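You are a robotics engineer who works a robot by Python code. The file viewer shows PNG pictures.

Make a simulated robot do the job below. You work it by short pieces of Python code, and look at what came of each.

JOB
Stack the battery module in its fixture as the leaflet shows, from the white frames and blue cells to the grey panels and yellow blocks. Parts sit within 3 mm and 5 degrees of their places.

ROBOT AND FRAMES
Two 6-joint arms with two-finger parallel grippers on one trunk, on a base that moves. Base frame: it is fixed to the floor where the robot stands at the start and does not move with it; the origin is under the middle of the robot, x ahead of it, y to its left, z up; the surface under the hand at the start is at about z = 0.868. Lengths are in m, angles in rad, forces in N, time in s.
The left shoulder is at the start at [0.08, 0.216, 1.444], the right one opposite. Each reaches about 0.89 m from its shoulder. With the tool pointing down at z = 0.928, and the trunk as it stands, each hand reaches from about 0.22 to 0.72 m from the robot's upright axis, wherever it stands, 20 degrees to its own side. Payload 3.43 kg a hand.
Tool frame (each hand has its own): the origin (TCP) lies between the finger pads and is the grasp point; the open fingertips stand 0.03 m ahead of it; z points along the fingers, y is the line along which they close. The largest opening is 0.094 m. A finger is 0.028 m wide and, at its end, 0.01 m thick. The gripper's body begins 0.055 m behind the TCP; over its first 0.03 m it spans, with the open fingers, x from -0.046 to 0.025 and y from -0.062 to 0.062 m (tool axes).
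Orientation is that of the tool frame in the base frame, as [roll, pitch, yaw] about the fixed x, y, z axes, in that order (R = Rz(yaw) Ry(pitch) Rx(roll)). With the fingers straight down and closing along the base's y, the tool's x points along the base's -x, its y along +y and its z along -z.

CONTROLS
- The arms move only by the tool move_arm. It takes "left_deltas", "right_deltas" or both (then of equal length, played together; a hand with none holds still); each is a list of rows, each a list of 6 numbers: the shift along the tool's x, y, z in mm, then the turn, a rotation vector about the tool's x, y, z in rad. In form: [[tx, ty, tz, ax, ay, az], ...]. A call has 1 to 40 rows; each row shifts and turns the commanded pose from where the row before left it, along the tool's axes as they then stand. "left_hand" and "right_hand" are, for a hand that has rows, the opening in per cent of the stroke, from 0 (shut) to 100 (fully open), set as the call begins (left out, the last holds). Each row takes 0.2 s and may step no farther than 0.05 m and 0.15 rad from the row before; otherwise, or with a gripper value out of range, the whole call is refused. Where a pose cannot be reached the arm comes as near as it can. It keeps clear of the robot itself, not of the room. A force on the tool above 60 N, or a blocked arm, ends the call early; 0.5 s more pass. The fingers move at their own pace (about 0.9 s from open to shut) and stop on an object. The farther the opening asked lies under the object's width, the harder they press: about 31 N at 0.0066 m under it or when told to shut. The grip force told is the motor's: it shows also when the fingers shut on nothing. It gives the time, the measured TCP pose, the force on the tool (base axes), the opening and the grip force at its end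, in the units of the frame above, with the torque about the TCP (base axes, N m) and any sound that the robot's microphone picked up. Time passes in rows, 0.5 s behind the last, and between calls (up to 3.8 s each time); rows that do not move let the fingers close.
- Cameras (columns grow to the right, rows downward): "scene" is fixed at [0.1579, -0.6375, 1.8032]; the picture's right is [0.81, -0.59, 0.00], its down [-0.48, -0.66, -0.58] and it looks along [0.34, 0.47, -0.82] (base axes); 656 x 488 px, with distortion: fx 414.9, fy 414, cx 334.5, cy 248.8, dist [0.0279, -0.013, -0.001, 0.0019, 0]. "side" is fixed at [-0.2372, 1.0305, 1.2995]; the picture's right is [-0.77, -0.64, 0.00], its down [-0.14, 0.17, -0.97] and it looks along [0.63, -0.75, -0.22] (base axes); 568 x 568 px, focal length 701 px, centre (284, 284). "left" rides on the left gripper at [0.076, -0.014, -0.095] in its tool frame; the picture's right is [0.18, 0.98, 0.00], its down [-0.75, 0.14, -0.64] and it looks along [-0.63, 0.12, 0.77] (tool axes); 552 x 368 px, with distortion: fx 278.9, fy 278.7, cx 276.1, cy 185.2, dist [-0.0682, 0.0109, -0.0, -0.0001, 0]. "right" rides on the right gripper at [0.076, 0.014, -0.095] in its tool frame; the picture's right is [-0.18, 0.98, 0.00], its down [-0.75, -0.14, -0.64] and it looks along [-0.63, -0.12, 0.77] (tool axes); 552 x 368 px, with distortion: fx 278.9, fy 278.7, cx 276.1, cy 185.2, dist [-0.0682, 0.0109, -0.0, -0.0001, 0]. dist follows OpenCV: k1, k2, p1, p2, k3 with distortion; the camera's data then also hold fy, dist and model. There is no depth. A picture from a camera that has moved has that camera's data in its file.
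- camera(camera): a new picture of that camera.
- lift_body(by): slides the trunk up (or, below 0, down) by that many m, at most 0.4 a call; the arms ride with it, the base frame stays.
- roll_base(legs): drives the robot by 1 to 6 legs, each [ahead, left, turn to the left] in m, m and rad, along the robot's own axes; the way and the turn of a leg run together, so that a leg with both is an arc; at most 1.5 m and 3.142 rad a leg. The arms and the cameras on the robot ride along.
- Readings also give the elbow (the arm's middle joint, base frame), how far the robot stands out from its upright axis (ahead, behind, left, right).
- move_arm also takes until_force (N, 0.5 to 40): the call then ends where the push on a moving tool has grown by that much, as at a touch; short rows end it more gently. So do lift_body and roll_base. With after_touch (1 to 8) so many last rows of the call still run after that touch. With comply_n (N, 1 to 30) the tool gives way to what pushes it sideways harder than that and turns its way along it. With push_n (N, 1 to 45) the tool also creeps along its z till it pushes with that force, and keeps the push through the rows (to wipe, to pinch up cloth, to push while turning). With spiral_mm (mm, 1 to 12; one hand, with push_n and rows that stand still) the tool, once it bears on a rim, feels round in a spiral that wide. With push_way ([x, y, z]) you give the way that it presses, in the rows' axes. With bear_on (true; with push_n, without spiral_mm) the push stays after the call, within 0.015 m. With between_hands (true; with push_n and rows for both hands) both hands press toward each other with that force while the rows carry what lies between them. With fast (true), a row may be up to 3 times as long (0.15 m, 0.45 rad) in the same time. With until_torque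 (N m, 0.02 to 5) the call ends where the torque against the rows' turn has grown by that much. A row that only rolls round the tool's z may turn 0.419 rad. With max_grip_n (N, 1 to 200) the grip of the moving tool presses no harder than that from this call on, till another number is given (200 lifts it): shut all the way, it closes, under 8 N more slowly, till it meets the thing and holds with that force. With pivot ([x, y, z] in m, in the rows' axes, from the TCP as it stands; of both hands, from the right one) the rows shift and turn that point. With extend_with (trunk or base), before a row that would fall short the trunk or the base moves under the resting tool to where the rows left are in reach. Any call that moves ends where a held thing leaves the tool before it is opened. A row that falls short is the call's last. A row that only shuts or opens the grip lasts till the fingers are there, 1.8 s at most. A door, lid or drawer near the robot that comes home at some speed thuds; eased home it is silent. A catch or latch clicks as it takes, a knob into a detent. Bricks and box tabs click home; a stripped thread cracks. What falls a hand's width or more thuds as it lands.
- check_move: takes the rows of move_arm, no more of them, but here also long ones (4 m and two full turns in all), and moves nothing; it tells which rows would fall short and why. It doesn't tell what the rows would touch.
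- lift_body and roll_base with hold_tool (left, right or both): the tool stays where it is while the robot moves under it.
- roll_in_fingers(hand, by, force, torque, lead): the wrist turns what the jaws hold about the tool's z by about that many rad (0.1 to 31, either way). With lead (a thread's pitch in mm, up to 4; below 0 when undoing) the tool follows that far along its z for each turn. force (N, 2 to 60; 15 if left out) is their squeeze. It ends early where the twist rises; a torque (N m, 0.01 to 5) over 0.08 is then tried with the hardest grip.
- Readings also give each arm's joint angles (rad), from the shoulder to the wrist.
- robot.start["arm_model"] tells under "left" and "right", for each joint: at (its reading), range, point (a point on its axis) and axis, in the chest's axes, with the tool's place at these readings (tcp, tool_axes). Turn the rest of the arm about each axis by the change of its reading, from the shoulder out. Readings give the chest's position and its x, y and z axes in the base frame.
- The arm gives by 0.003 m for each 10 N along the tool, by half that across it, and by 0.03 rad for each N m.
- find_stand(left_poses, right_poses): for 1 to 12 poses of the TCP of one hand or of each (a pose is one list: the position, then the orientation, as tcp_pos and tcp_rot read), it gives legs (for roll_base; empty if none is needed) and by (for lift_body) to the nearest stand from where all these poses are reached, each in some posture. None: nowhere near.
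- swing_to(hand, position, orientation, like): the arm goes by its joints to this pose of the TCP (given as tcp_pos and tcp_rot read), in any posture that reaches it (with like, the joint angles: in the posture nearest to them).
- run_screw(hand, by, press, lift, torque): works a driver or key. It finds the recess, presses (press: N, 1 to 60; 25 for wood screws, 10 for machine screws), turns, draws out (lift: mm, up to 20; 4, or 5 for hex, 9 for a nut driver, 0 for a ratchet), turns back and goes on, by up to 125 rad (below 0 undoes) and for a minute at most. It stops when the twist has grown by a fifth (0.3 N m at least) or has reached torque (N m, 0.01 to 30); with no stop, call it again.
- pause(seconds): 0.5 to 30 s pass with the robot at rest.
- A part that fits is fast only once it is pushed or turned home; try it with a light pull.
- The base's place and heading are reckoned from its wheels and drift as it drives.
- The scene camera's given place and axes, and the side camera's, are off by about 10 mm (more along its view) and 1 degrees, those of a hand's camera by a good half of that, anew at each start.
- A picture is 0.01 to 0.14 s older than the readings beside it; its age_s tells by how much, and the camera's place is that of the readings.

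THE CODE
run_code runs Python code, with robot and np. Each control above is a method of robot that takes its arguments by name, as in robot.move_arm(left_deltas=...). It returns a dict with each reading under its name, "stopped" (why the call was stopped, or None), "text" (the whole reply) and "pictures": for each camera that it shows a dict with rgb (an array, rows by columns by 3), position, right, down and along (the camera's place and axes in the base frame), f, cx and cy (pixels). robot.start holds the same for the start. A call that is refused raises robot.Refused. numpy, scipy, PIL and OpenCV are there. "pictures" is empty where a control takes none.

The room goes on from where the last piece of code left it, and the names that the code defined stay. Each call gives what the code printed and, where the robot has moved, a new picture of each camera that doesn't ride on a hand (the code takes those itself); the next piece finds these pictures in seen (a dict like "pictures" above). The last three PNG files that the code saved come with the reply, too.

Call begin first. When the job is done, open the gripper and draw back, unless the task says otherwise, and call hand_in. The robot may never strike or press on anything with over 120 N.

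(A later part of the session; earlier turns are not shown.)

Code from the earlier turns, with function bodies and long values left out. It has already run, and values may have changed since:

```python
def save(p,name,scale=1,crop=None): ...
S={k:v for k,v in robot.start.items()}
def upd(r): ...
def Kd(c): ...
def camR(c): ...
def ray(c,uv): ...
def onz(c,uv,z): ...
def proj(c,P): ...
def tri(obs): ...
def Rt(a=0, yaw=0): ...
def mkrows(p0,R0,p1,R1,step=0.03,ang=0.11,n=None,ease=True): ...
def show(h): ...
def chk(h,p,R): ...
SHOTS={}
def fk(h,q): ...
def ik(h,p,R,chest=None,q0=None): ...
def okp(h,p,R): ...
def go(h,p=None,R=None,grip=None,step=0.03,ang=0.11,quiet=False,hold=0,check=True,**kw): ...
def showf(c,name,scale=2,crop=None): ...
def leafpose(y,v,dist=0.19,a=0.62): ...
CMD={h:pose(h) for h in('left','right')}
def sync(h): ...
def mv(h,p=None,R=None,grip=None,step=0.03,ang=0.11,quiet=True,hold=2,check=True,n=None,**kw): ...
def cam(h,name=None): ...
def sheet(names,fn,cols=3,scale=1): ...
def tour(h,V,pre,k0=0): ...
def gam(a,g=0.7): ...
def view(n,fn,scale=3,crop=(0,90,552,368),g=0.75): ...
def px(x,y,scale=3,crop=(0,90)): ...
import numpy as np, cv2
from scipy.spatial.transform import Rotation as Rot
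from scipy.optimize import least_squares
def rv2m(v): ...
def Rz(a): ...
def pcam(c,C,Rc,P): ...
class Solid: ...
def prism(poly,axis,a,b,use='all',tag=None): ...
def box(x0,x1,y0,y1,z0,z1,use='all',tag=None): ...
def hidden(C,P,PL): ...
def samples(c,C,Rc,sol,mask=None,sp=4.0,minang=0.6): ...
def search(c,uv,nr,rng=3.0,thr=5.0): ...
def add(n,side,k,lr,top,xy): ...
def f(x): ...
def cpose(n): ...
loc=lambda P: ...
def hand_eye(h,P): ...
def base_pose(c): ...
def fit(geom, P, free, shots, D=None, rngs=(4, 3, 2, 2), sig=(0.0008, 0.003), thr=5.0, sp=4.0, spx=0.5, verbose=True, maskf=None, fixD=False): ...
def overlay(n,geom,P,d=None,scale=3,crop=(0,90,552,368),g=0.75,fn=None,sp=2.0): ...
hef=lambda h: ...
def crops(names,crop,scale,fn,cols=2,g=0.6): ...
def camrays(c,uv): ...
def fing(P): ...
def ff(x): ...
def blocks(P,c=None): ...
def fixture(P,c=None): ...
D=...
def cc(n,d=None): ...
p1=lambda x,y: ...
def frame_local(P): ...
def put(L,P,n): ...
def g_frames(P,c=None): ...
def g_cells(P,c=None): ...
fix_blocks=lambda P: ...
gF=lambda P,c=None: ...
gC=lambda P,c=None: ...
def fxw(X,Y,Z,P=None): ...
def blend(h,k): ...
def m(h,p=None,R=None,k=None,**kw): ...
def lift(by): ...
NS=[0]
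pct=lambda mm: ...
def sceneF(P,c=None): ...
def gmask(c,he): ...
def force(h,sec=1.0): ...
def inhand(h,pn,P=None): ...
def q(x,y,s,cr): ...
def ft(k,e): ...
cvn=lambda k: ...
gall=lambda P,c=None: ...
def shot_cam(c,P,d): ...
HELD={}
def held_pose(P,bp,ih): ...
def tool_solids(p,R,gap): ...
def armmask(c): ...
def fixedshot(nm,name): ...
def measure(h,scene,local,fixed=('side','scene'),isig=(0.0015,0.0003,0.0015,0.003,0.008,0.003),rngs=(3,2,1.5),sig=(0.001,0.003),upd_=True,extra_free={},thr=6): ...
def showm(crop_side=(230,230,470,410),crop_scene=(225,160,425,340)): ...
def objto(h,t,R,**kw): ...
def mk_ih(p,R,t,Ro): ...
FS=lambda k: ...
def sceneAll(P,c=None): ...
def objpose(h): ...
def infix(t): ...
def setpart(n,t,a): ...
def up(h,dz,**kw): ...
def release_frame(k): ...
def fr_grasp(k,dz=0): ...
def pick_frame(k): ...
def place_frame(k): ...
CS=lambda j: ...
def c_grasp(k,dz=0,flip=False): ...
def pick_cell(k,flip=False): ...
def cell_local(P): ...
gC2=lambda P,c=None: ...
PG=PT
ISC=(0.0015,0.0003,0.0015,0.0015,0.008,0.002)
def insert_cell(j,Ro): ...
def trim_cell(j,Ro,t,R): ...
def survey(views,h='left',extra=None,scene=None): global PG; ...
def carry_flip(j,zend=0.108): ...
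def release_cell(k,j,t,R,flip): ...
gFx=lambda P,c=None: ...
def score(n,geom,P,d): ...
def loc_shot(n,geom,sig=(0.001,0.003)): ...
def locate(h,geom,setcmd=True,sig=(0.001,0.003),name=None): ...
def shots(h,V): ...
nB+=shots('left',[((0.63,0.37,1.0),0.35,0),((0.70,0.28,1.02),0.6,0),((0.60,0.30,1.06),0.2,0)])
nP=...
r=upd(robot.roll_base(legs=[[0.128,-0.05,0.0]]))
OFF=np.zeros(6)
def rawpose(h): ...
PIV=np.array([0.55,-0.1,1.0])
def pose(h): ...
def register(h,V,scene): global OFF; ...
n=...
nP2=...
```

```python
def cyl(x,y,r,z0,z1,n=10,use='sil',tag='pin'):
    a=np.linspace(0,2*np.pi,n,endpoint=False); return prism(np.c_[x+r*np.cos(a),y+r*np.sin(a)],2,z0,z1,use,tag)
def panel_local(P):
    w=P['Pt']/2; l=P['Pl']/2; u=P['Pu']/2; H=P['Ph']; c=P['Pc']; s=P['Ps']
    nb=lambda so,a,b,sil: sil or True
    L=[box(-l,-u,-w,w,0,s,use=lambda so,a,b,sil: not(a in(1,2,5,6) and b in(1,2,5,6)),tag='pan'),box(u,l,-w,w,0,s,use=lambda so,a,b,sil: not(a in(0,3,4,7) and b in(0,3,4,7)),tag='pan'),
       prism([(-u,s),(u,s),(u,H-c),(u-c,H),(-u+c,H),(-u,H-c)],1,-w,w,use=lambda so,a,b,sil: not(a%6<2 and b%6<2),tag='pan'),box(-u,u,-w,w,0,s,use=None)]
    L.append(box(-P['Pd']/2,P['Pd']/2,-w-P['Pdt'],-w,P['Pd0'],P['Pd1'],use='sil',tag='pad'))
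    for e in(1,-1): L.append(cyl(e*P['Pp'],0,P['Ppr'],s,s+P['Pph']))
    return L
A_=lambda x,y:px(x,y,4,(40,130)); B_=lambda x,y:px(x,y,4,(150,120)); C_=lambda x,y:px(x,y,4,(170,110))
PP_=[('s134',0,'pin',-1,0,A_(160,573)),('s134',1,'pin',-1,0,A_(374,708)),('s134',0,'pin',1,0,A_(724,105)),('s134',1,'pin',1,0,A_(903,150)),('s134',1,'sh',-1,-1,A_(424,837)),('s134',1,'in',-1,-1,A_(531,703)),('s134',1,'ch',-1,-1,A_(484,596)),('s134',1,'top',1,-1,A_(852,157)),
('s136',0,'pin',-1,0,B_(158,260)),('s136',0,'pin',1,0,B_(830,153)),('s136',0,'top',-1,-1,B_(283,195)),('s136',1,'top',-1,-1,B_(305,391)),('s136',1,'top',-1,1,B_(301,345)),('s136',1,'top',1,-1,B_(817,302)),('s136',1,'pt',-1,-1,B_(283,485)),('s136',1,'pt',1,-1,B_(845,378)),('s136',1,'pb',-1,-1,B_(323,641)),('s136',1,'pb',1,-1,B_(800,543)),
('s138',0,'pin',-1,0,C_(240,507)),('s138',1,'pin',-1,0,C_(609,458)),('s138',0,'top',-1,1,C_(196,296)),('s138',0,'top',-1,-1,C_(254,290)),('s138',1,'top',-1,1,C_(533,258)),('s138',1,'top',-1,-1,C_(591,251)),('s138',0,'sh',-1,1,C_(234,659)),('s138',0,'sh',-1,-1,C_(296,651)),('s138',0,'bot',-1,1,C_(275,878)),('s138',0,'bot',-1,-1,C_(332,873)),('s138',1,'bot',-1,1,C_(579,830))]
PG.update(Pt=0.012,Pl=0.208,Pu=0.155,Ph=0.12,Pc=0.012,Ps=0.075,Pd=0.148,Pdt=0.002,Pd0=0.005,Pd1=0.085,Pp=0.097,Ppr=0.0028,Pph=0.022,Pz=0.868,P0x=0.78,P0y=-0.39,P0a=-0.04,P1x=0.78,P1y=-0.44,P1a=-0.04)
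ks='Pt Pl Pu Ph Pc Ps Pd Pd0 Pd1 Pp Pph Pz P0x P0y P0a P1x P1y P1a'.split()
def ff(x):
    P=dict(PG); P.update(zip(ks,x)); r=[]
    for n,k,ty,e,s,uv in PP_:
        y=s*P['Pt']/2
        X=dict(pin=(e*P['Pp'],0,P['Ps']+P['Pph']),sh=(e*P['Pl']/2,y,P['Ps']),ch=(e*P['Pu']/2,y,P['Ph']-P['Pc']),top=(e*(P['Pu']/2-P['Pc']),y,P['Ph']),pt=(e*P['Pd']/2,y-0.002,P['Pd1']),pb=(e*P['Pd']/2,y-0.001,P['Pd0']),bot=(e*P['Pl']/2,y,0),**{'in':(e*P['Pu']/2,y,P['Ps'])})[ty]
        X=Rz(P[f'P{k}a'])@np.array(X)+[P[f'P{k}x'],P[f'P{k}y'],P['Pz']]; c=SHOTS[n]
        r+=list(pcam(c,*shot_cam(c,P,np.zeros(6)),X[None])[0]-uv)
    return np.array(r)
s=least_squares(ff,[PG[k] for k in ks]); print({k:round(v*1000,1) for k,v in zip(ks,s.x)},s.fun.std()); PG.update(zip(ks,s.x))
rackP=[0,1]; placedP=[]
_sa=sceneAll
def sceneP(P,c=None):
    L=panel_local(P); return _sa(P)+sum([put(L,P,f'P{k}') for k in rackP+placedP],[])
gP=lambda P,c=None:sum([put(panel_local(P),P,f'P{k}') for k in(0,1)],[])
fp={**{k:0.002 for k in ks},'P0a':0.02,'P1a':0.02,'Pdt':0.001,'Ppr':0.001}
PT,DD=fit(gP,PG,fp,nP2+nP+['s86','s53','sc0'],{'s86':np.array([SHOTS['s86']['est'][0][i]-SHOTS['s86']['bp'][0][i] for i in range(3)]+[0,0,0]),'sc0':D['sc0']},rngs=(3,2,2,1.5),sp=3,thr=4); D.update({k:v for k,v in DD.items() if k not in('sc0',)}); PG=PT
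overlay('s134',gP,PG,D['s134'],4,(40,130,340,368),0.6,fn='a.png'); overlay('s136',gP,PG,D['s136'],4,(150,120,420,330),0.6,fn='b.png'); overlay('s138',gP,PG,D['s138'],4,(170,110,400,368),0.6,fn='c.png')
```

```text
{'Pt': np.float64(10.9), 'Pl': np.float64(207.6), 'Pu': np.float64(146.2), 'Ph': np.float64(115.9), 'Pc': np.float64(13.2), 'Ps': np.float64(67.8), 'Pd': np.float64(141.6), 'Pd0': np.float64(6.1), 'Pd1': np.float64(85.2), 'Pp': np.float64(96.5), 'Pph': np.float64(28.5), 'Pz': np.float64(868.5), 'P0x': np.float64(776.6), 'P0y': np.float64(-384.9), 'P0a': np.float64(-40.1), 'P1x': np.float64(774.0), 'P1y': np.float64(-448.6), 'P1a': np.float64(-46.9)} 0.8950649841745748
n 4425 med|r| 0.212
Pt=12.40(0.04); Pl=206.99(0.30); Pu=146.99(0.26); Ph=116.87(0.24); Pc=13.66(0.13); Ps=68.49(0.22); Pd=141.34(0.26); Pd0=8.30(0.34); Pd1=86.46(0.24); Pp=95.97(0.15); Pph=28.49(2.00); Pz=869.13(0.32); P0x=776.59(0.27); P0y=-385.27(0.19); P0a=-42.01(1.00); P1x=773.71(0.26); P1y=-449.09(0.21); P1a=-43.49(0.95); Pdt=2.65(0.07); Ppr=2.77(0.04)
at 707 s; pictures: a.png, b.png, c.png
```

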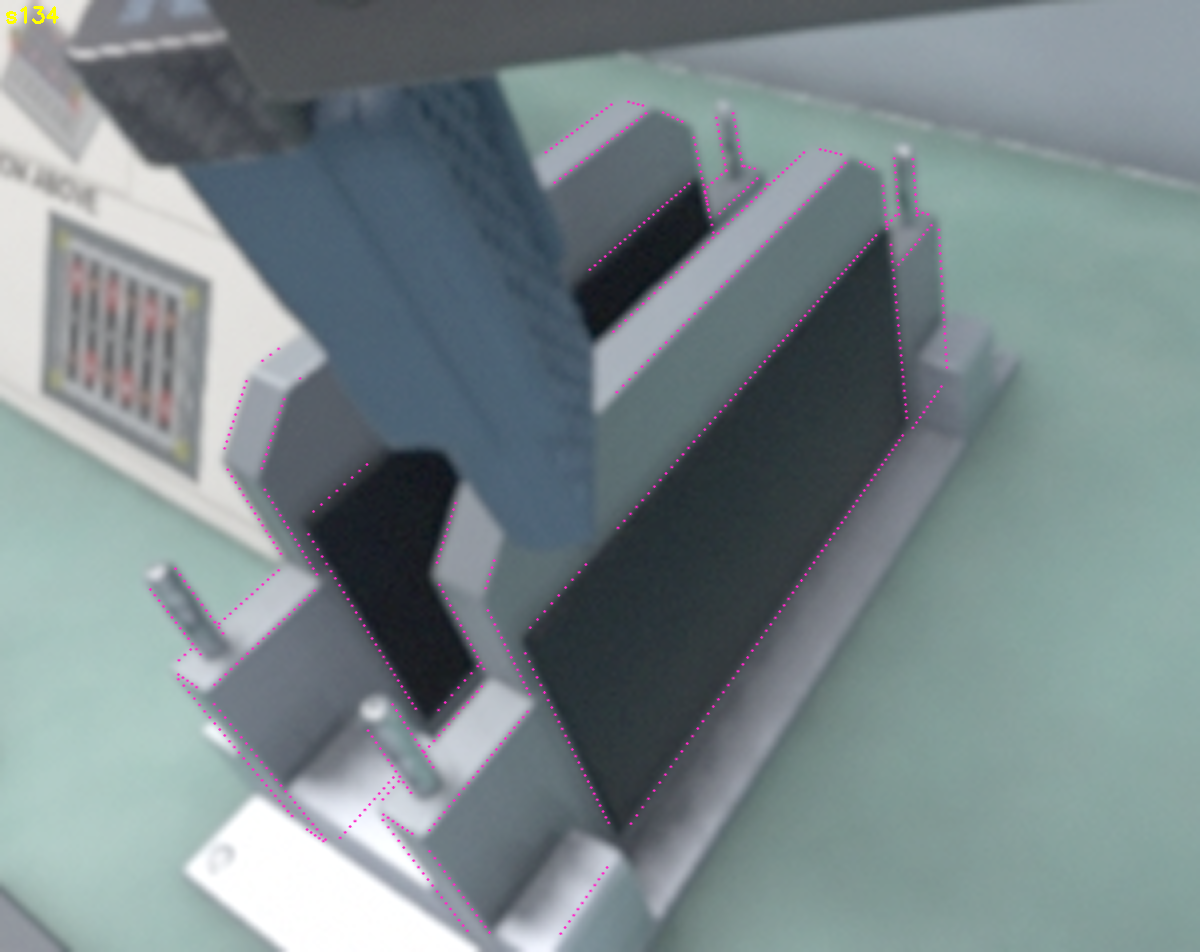

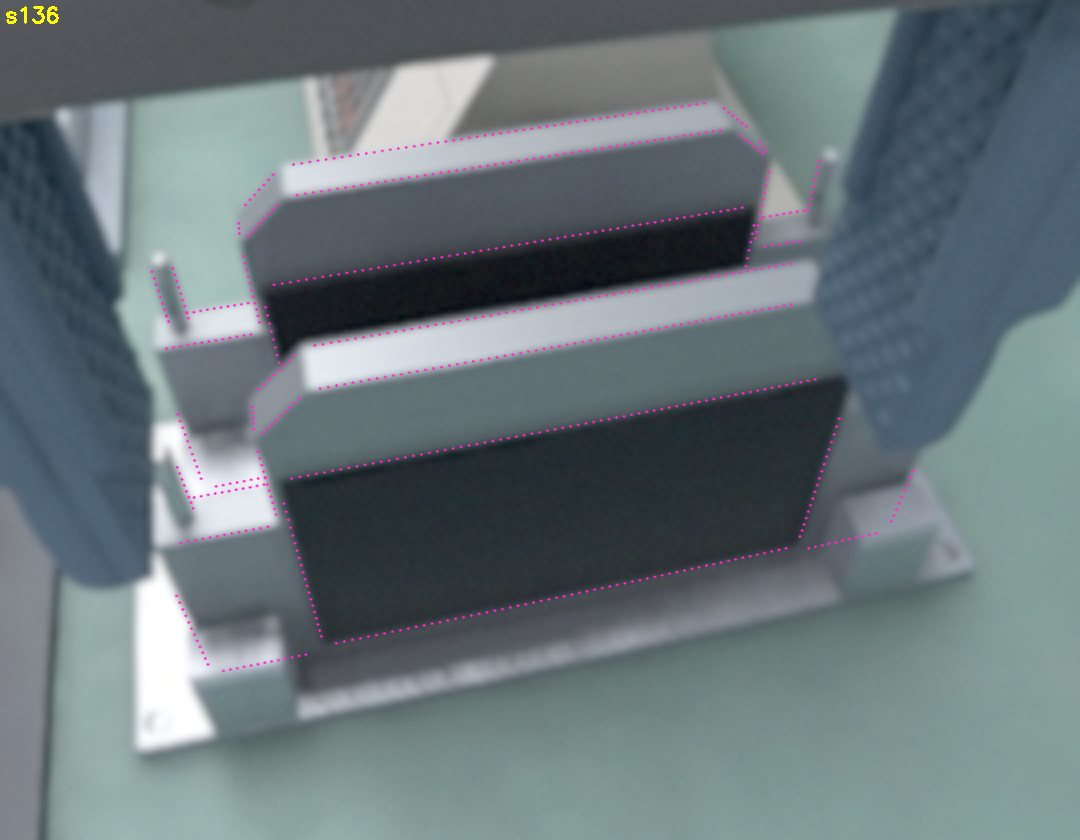

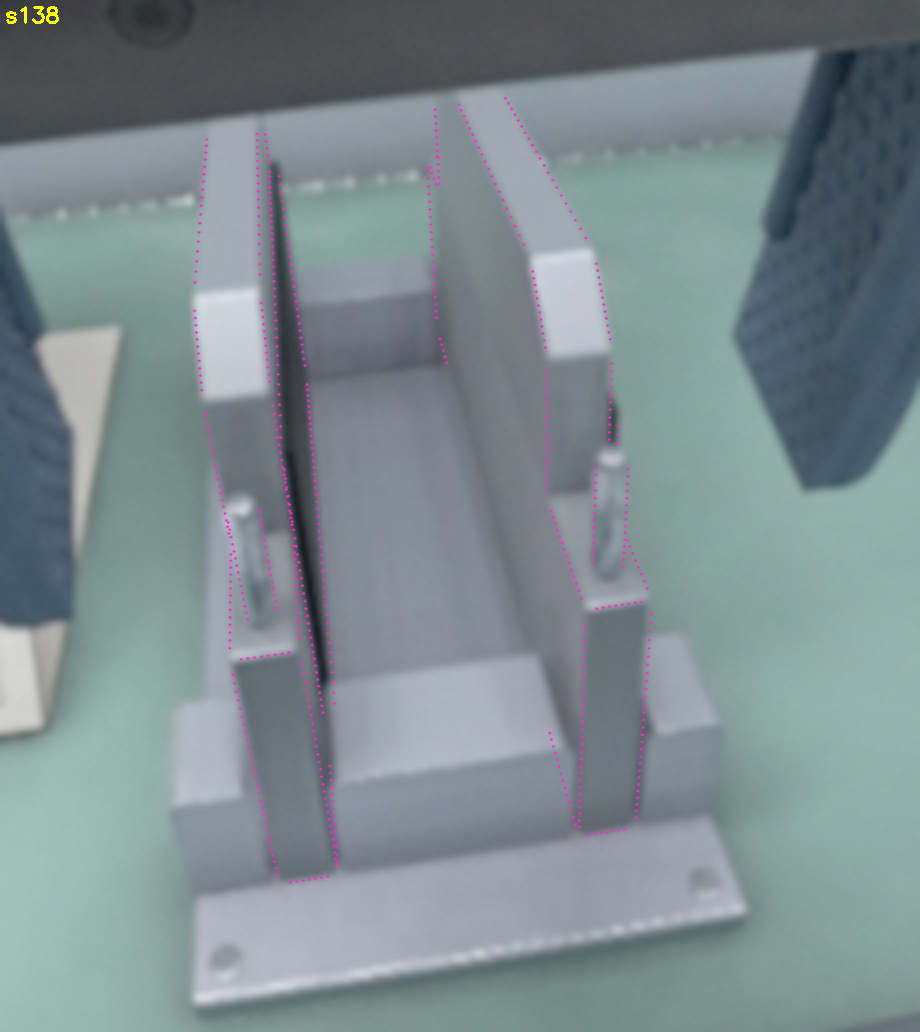

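```python
view('s118','a.png',4,(10,140,410,340),0.7); view('s119','b.png',4,(180,160,552,350),0.7); view('s120','c.png',4,(10,220,420,368),0.7)
```

```text
at 707 s; pictures: a.png, b.png, c.png
```

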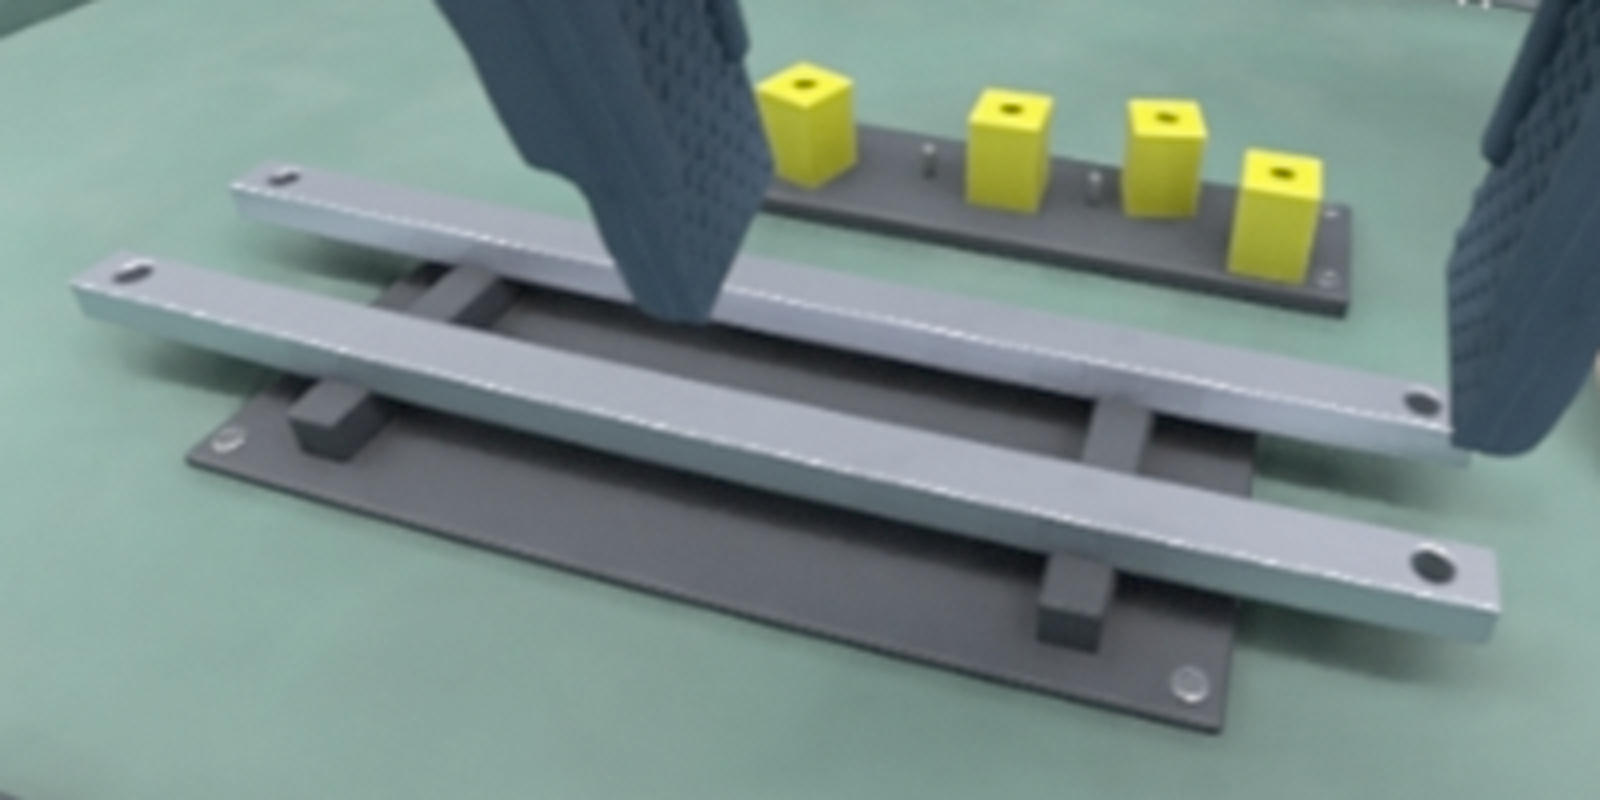

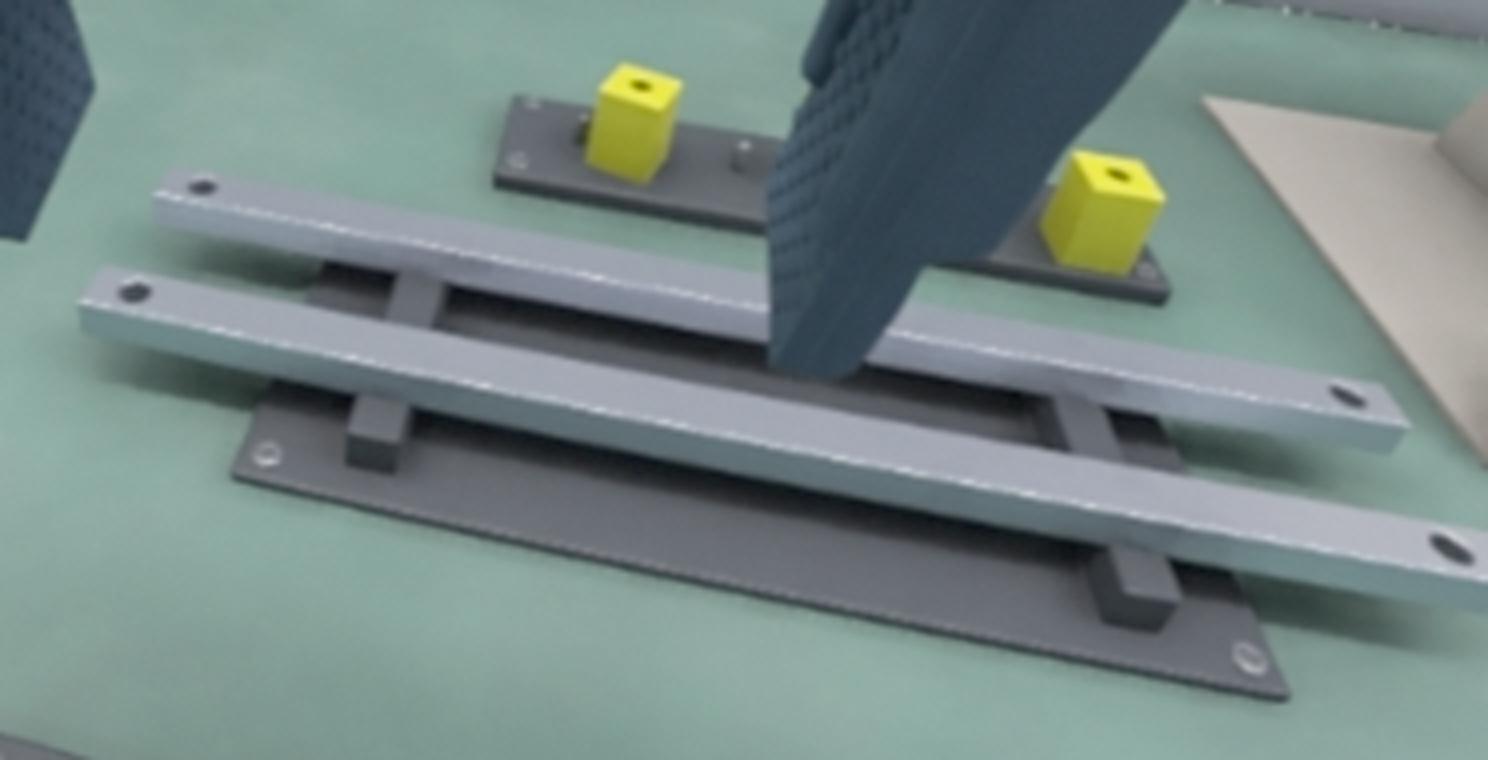

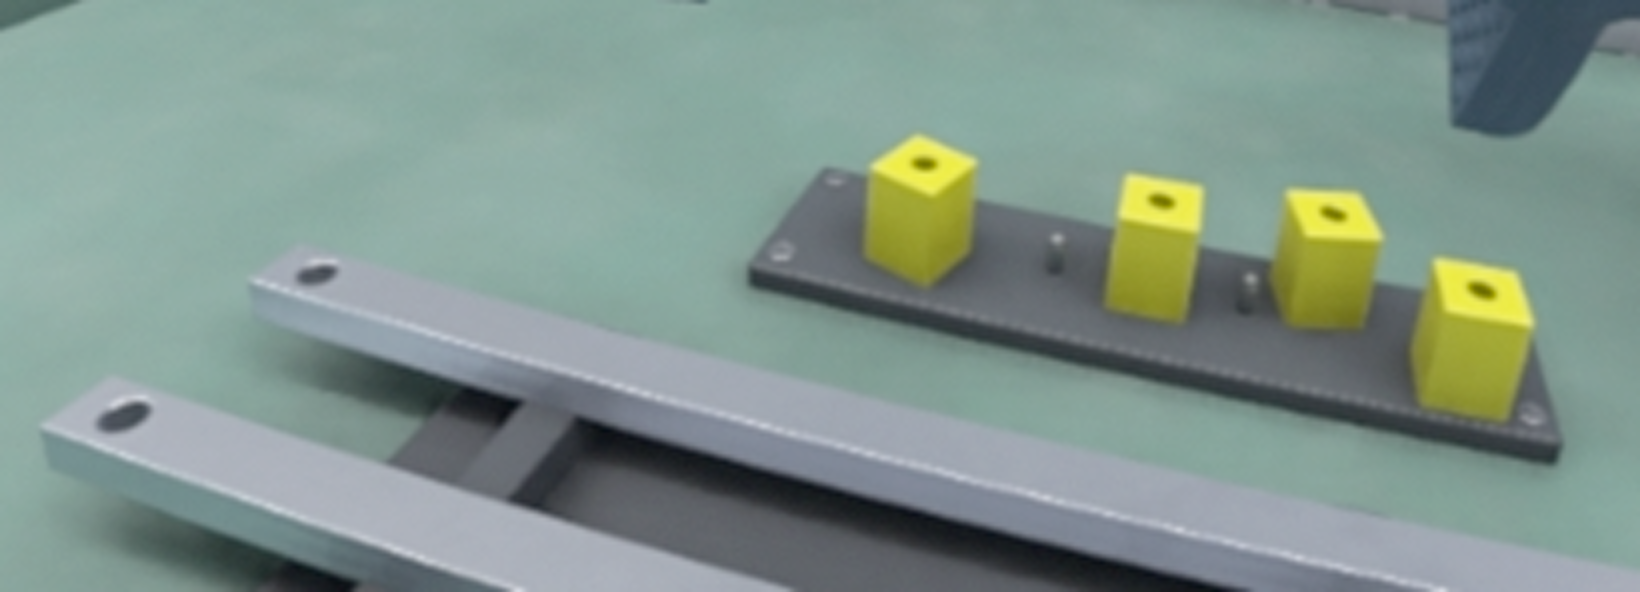

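```python
A_=lambda x,y:px(x,y,4,(10,140)); B_=lambda x,y:px(x,y,4,(180,160)); C_=lambda x,y:px(x,y,4,(10,220))
T={}
T['b0L']=tri([(cc('s118'),A_(133,272)),(cc('s119'),B_(135,291)),(cc('s120'),C_(124,414))])
T['b0R']=tri([(cc('s118'),A_(1433,565)),(cc('s119'),B_(1452,547))])
T['b1L']=tri([(cc('s118'),A_(284,177)),(cc('s119'),B_(203,186)),(cc('s120'),C_(317,272))])
T['b1R']=tri([(cc('s118'),A_(1422,402)),(cc('s119'),B_(1348,394))])
T['y0']=tri([(cc('s118'),A_(805,84)),(cc('s119'),B_(641,86)),(cc('s120'),C_(924,163))])
T['y3']=tri([(cc('s118'),A_(1282,173)),(cc('s119'),B_(1119,175)),(cc('s120'),C_(1481,290))])
for k,v in T.items(): print(k,v)
zb=np.mean([T[k][0][2] for k in('b0L','b0R','b1L','b1R')]); zy=np.mean([T[k][0][2] for k in('y0','y3')])
print(onz(cc('s118'),[A_(70,287),A_(1502,607),A_(1494,550),A_(1433,565),A_(133,272)],zb))
yc=onz(cc('s120'),[C_(*q) for q in[(869,169),(928,194),(977,160),(918,135), (1119,219),(1201,230),(1203,184),(1127,175), (1300,237),(1382,238),(1360,193),(1286,191), (1440,310),(1532,324),(1517,270),(1434,260)]],zy).reshape(4,4,3)
for k in range(4):
    c_=yc[k].mean(0); e=(yc[k,3]-yc[k,0]+yc[k,2]-yc[k,1])/2; f_=(yc[k,0]-yc[k,1]+yc[k,3]-yc[k,2])/2
    a=(np.arctan2(e[1],e[0])+np.arctan2(f_[1],f_[0])-np.pi/2)/2; print(k,c_,np.linalg.norm(e),np.linalg.norm(f_),np.degrees(a))
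    PG.update({f'Y{k}x':c_[0],f'Y{k}y':c_[1],f'Y{k}a':a})
for k in range(2):
    a,b=T[f'b{k}L'][0],T[f'b{k}R'][0]; print(np.linalg.norm(a-b))
    PG.update({f'B{k}x':(a[0]+b[0])/2,f'B{k}y':(a[1]+b[1])/2,f'B{k}a':np.arctan2(-(a-b)[0],(a-b)[1])})
PG.update(Bl=0.304,Bw=0.018,Bh=0.010,Bp=0.1415,Br=0.004,Bz=zb-0.010,Yw=0.02,Yh=0.028,Yz=zy-0.028,Yr=0.003)
def disc(x,y,r,z,n=8,tag='hole'): return cyl(x,y,r,z,z+0.0001,n,tag=tag)
def bar_local(P): return [box(-P['Bw']/2,P['Bw']/2,-P['Bl']/2,P['Bl']/2,0,P['Bh'],tag='bar')]+[disc(0,e*P['Bp'],P['Br'],P['Bh']) for e in(1,-1)]
def blk_local(P): return [box(-P['Yw']/2,P['Yw']/2,-P['Yw']/2,P['Yw']/2,0,P['Yh'],tag='yel'),disc(0,0,P['Yr'],P['Yh'],6)]
gB=lambda P,c=None:sum([put(bar_local(P),P,f'B{k}') for k in(0,1)],[])+sum([put(blk_local(P),P,f'Y{k}') for k in range(4)],[])
fb={**{k:0.002 for k in 'Bl Bw Bh Bp Br Bz Yw Yh Yz Yr'.split()},**{f'{n}{a}':(0.003 if a!='a' else 0.1) for n in 'B0 B1 Y0 Y1 Y2 Y3'.split() for a in 'xya'}}
PT,DD=fit(gB,PG,fb,nB+['C4','C1','C2','sc0'],{'sc0':D['sc0'],'C4':D['C4'],'C1':D['C1'],'C2':D['C2']},rngs=(3,2,2,1.5),sp=3,thr=5); D.update({k:v for k,v in DD.items() if k!='sc0'}); PG=PT
overlay('s118',gB,PG,D['s118'],4,(10,140,410,340),0.7,fn='a.png'); overlay('s120',gB,PG,D['s120'],4,(10,220,420,368),0.7,fn='b.png')
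```

```text
b0L (array([0.708 , 0.4399, 0.885 ]), [array([-0.3, -1.1]), array([-0.3,  1. ]), array([0.9, 0.1])])
b0R (array([0.6974, 0.1542, 0.8835]), [array([ 0., -1.]), array([0.1, 0.9])])
b1L (array([0.7522, 0.4378, 0.8851]), [array([-0.4, -1. ]), array([-0.3,  0.9]), array([0.8, 0.1])])
b1R (array([0.7418, 0.1524, 0.8838]), [array([ 0.1, -0.8]), array([-0. ,  0.7])])
y0 (array([0.8251, 0.3225, 0.8941]), [array([-0.2, -0.9]), array([-0.3,  0.8]), array([0.5, 0.1])])
y3 (array([0.8124, 0.1849, 0.8945]), [array([-0.1, -0.9]), array([-0.4,  0.8]), array([0.6, 0.1])])
[[0.7014 0.4513 0.8843]
 [0.6906 0.143  0.8843]
 [0.7036 0.1426 0.8843]
 [0.6975 0.1543 0.8843]
 [0.71   0.4426 0.8843]]
0 [0.8245 0.322  0.8943] 0.02087536357515872 0.018493586748795983 -20.626322798413398
1 [0.8271 0.2605 0.8943] 0.020585150211942564 0.019998538620179446 2.7273404059158097
2 [0.8347 0.2175 0.8943] 0.019999226865750713 0.020922871096225128 11.972895305763581
3 [0.8127 0.1843 0.8943] 0.020060453147114275 0.02057496270532447 -0.6712255196566753
0.2859035421890295
0.2855885526244137
n 4430 med|r| 0.104
Bl=306.68(0.80); Bw=14.61(0.05); Bh=9.22(0.04); Bp=142.03(0.60); Br=3.74(0.43); Bz=875.29(0.63); Yw=20.26(0.09); Yh=26.67(0.13); Yz=867.74(0.67); Yr=3.00(2.00); B0x=701.53(0.56); B0y=296.70(0.40); B0a=-43.07(1.32); B1x=745.44(0.66); B1y=294.80(0.47); B1a=-43.03(1.45); Y0x=823.56(0.84); Y0y=321.80(0.40); Y0a=-343.66(16.57); Y1x=825.88(0.84); Y1y=261.19(0.38); Y1a=-2.61(11.35); Y2x=833.64(0.87); Y2y=217.66(0.41); Y2a=144.33(12.54); Y3x=811.45(0.82); Y3y=184.79(0.44); Y3a=-39.25(9.37)
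at 707 s; pictures: a.png, b.png
```

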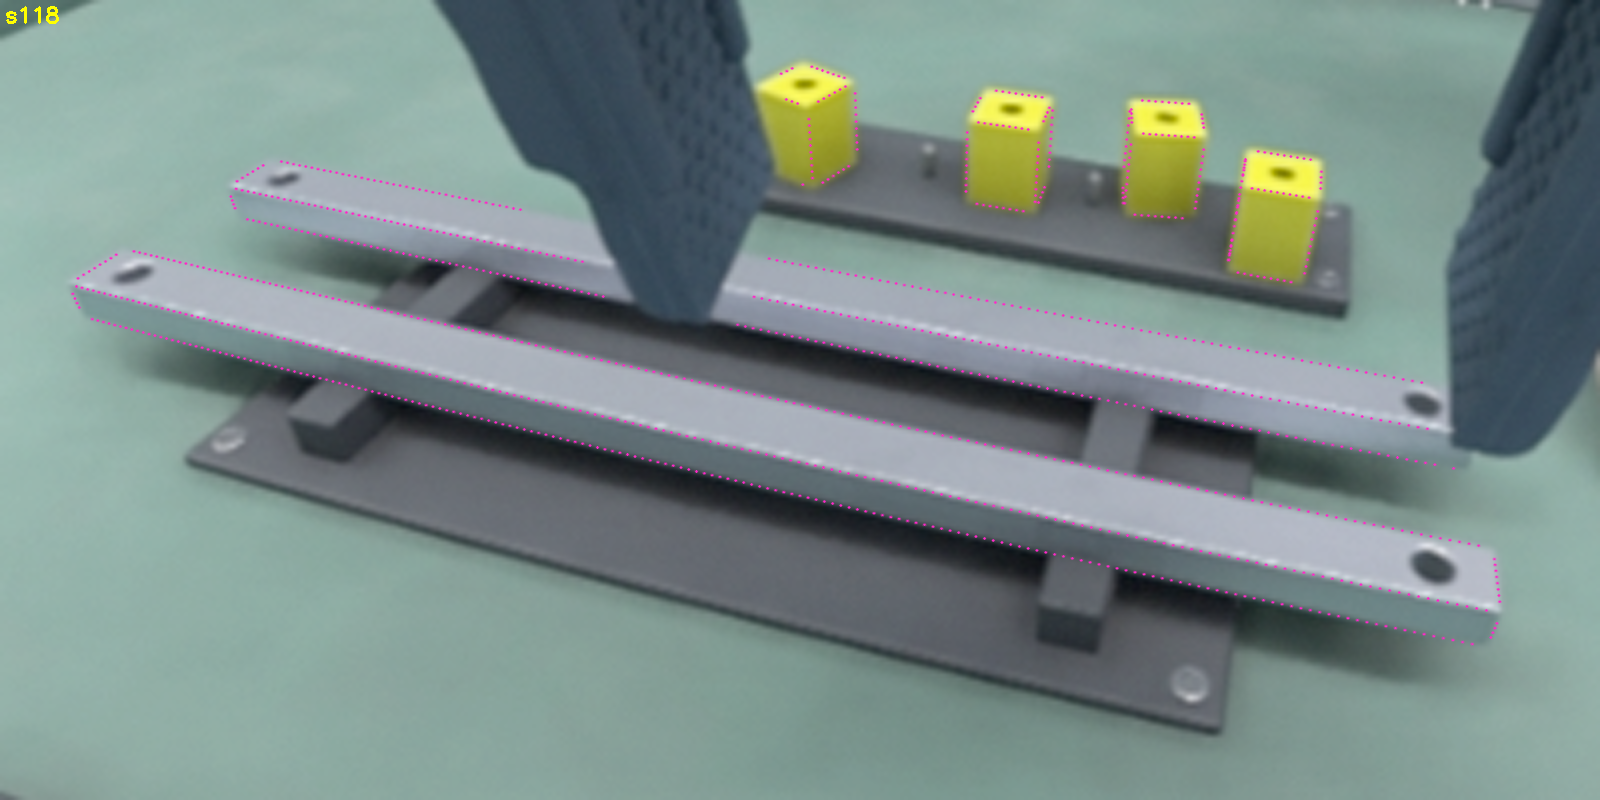

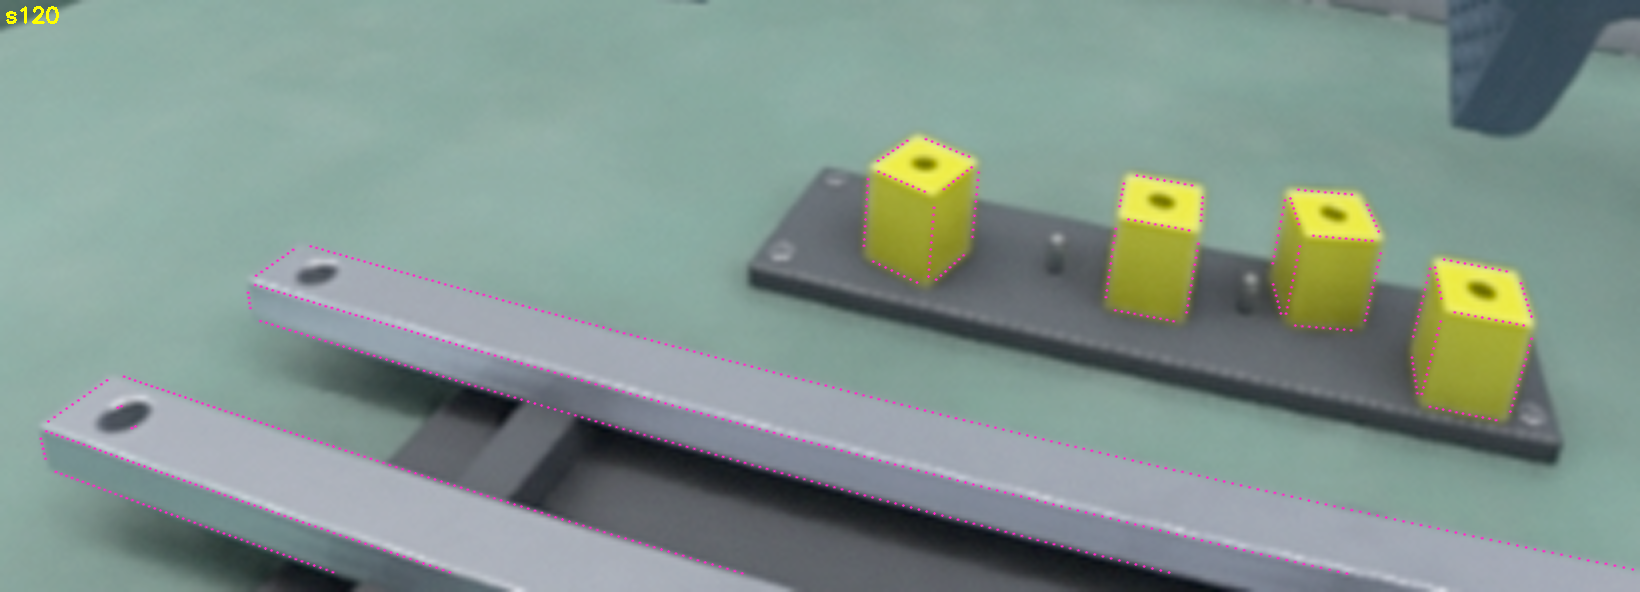

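```python
print(onz(cc('s132'),[px(555,745)],0.862), tri([(cc('s122'),p1(197,294)),(cc('s132'),px(555,745))])[0])
PG['Pz']=0.8685; PG['Ph']=0.1172; PG['Ps']=0.069
def p_grasp(k,a,dz=0,flip=0):
    R=Rt(a,PG[f'P{k}a']+flip); return np.array([PG[f'P{k}x'],PG[f'P{k}y'],PG['Pz']+PG['Ph']+0.006+dz])-np.r_[R[:2,2]*0.018,0],R
for p in[p_grasp(0,0.3),p_grasp(0,0.3,0.13),(fxw(0.06,-0.14,0.245),Rt(0.3,-0.04)),(fxw(0.06,0,0.245),Rt(0.3,-0.04)),(fxw(0.06,0.1415,0.245),Rt(0.3,-0.04)),(fxw(0,0.1415,0.2),Rt(0.3,-0.04)),(fxw(0,0.1415,0.12),Rt(0.3,-0.04))]: print(p[0],okp('right',*p))
h='right'
m(h,(0.66,-0.40,1.07),Rt(0.3,0)); m(h,*p_grasp(0,0.3,0.055),grip=pct(30))
locate(h,sceneP); m(h,*p_grasp(0,0.3,0.045)); _,n=locate(h,sceneP); overlay(n,sceneP,PG,D[n],fn='a.png')
```

```text
[[ 0.7289 -0.3192  0.862 ]] [ 0.7271 -0.3204  0.8658]
[ 0.7713 -0.385   0.9917] (np.True_, array([1.78, 1.5 , 0.81, 2.85, 0.8 , 2.96]))
[ 0.7713 -0.385   1.1217] (np.True_, array([1.78, 1.49, 1.2 , 2.85, 0.4 , 2.96]))
[ 0.5843 -0.2283  1.119 ] (np.True_, array([1.59, 1.37, 0.59, 2.76, 0.1 , 2.73]))
[ 0.5903 -0.0885  1.119 ] (np.True_, array([1.3 , 1.53, 0.83, 2.68, 0.15, 2.46]))
[0.5965 0.0529 1.119 ] (np.True_, array([1.08, 1.54, 1.25, 2.64, 0.28, 2.24]))
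[0.5365 0.0555 1.074 ] (np.True_, array([1.  , 1.63, 1.15, 2.62, 0.3 , 2.15]))
[0.5365 0.0555 0.994 ] (np.True_, array([1.  , 1.61, 1.17, 2.63, 0.53, 2.09]))
  s139 loc d [-1.1  0.3  1.2  0.   3.3  4.9] vs reading [ 0.8 -0.2 -0.1] n,med,score 99 0.19 48
  s140 loc d [ 1.2 -0.3 -1.1  1.2  0.4  1.4] vs reading [-0.3 -0.4 -0.5] n,med,score 99 0.15 50
at 711 s; pictures: scene, side, a.png
```

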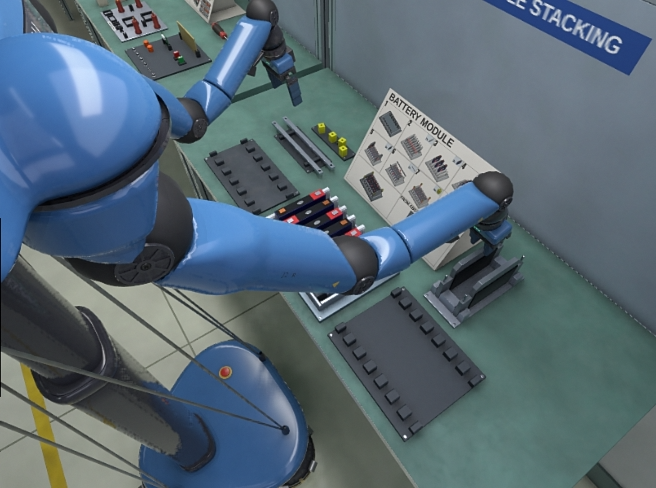

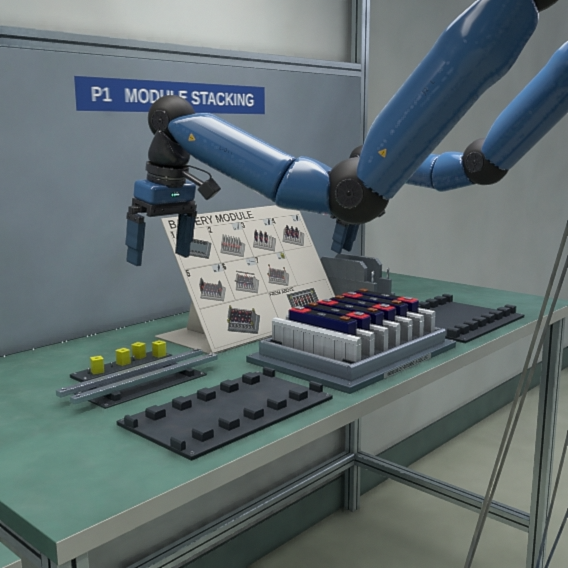

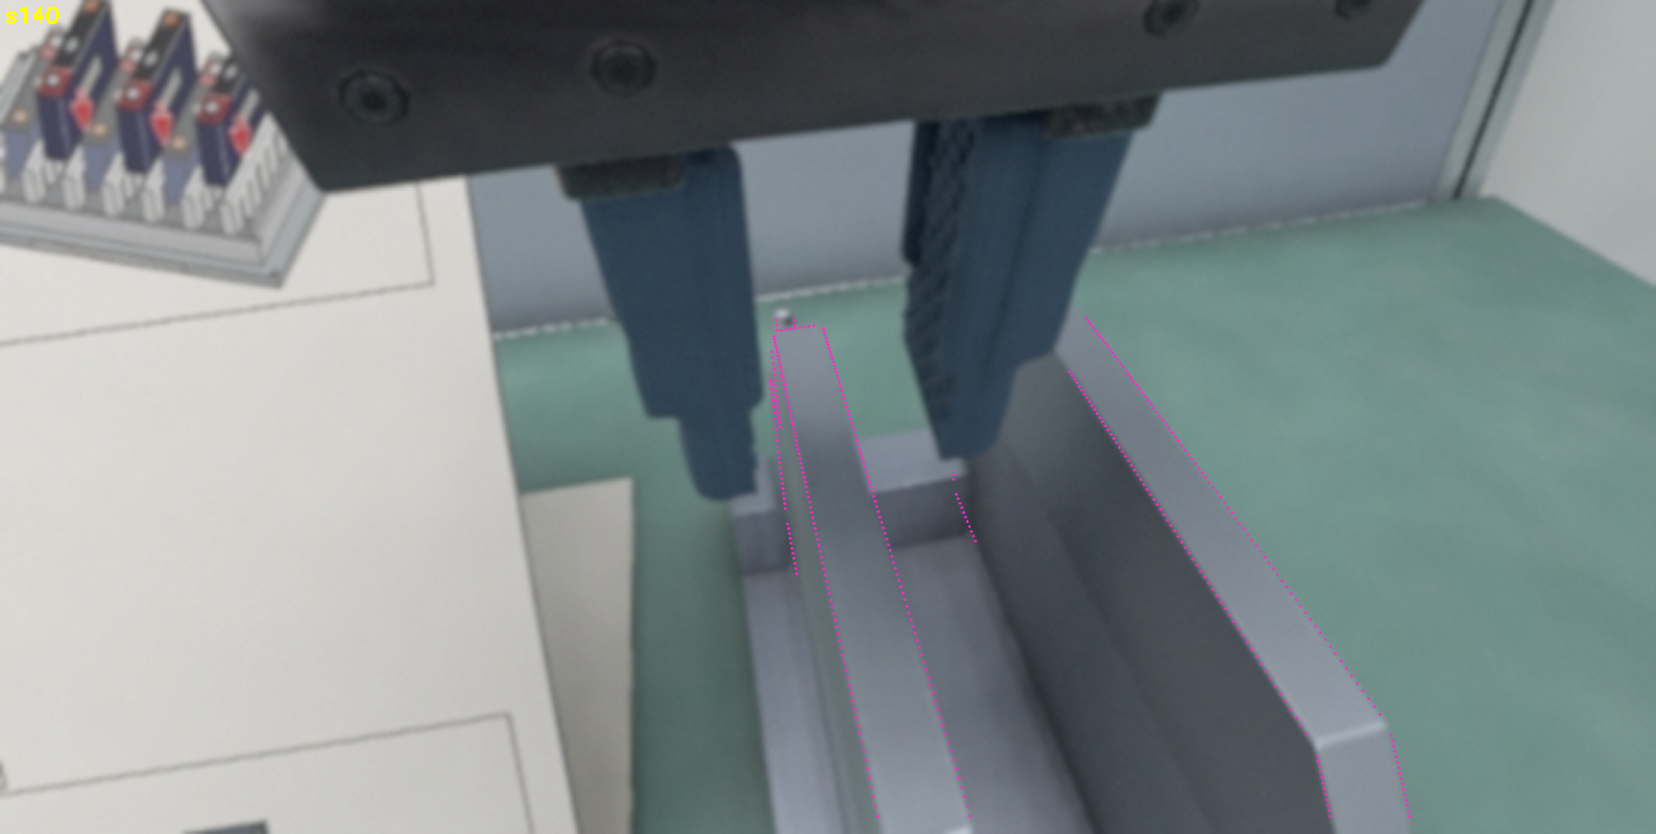

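```python
r=m(h,*p_grasp(0,0.3),step=0.012,until_force=8); assert not r['stopped']
m(h,grip=0,hold=5); show(h); blend(h,0.3)
HELD[h]=mk_ih(*CMD[h],np.array([PG['P0x'],PG['P0y'],PG['Pz']]),Rz(PG['P0a'])); rackP.remove(0); print(HELD[h][0])
up(h,0.008,step=0.004); print('F',force(h),S['right_wrist_torque']); up(h,0.035,step=0.008); show(h); print('F',force(h),S['right_wrist_torque'])
measure(h,sceneP,panel_local,isig=ISC); showm((280,190,440,370),(390,170,550,350))
```

```text
right p [ 0.7711 -0.3854  0.99  ] rv(deg) [ -0.57 -17.18  -2.79] F [0.3, 0.1, 0.9] T [0.01, 0.03, 0.0] gap 0.0159 gf 30.9 t 714.9
[0.0311 0.     0.1188]
F [-0.4 -0.2 -7.1] [0.03, 0.01, 0.01]
right p [ 0.7706 -0.3847  1.0341] rv(deg) [ -0.56 -17.07  -2.79] F [0.0, 0.0, -6.8] T [0.01, 0.01, 0.01] gap 0.0159 gf 31.1 t 720.2
F [ 0.1  0.5 -7.7] [0.0, -0.01, -0.03]
  s141 d [-0.3  1.2  1.8  0.9  4.2  0.1] ih [-1.6 -0.2  0.6  0.9 12.9 -1.1] vs read [0.4 0.8 1.9] n,med 716 0.22
     obj in fixture [ 256.5 -287.6   39.8] rot mrad [ 0.9 17.1 -1.9]
at 721 s; pictures: scene, side, a.png, b.png
```

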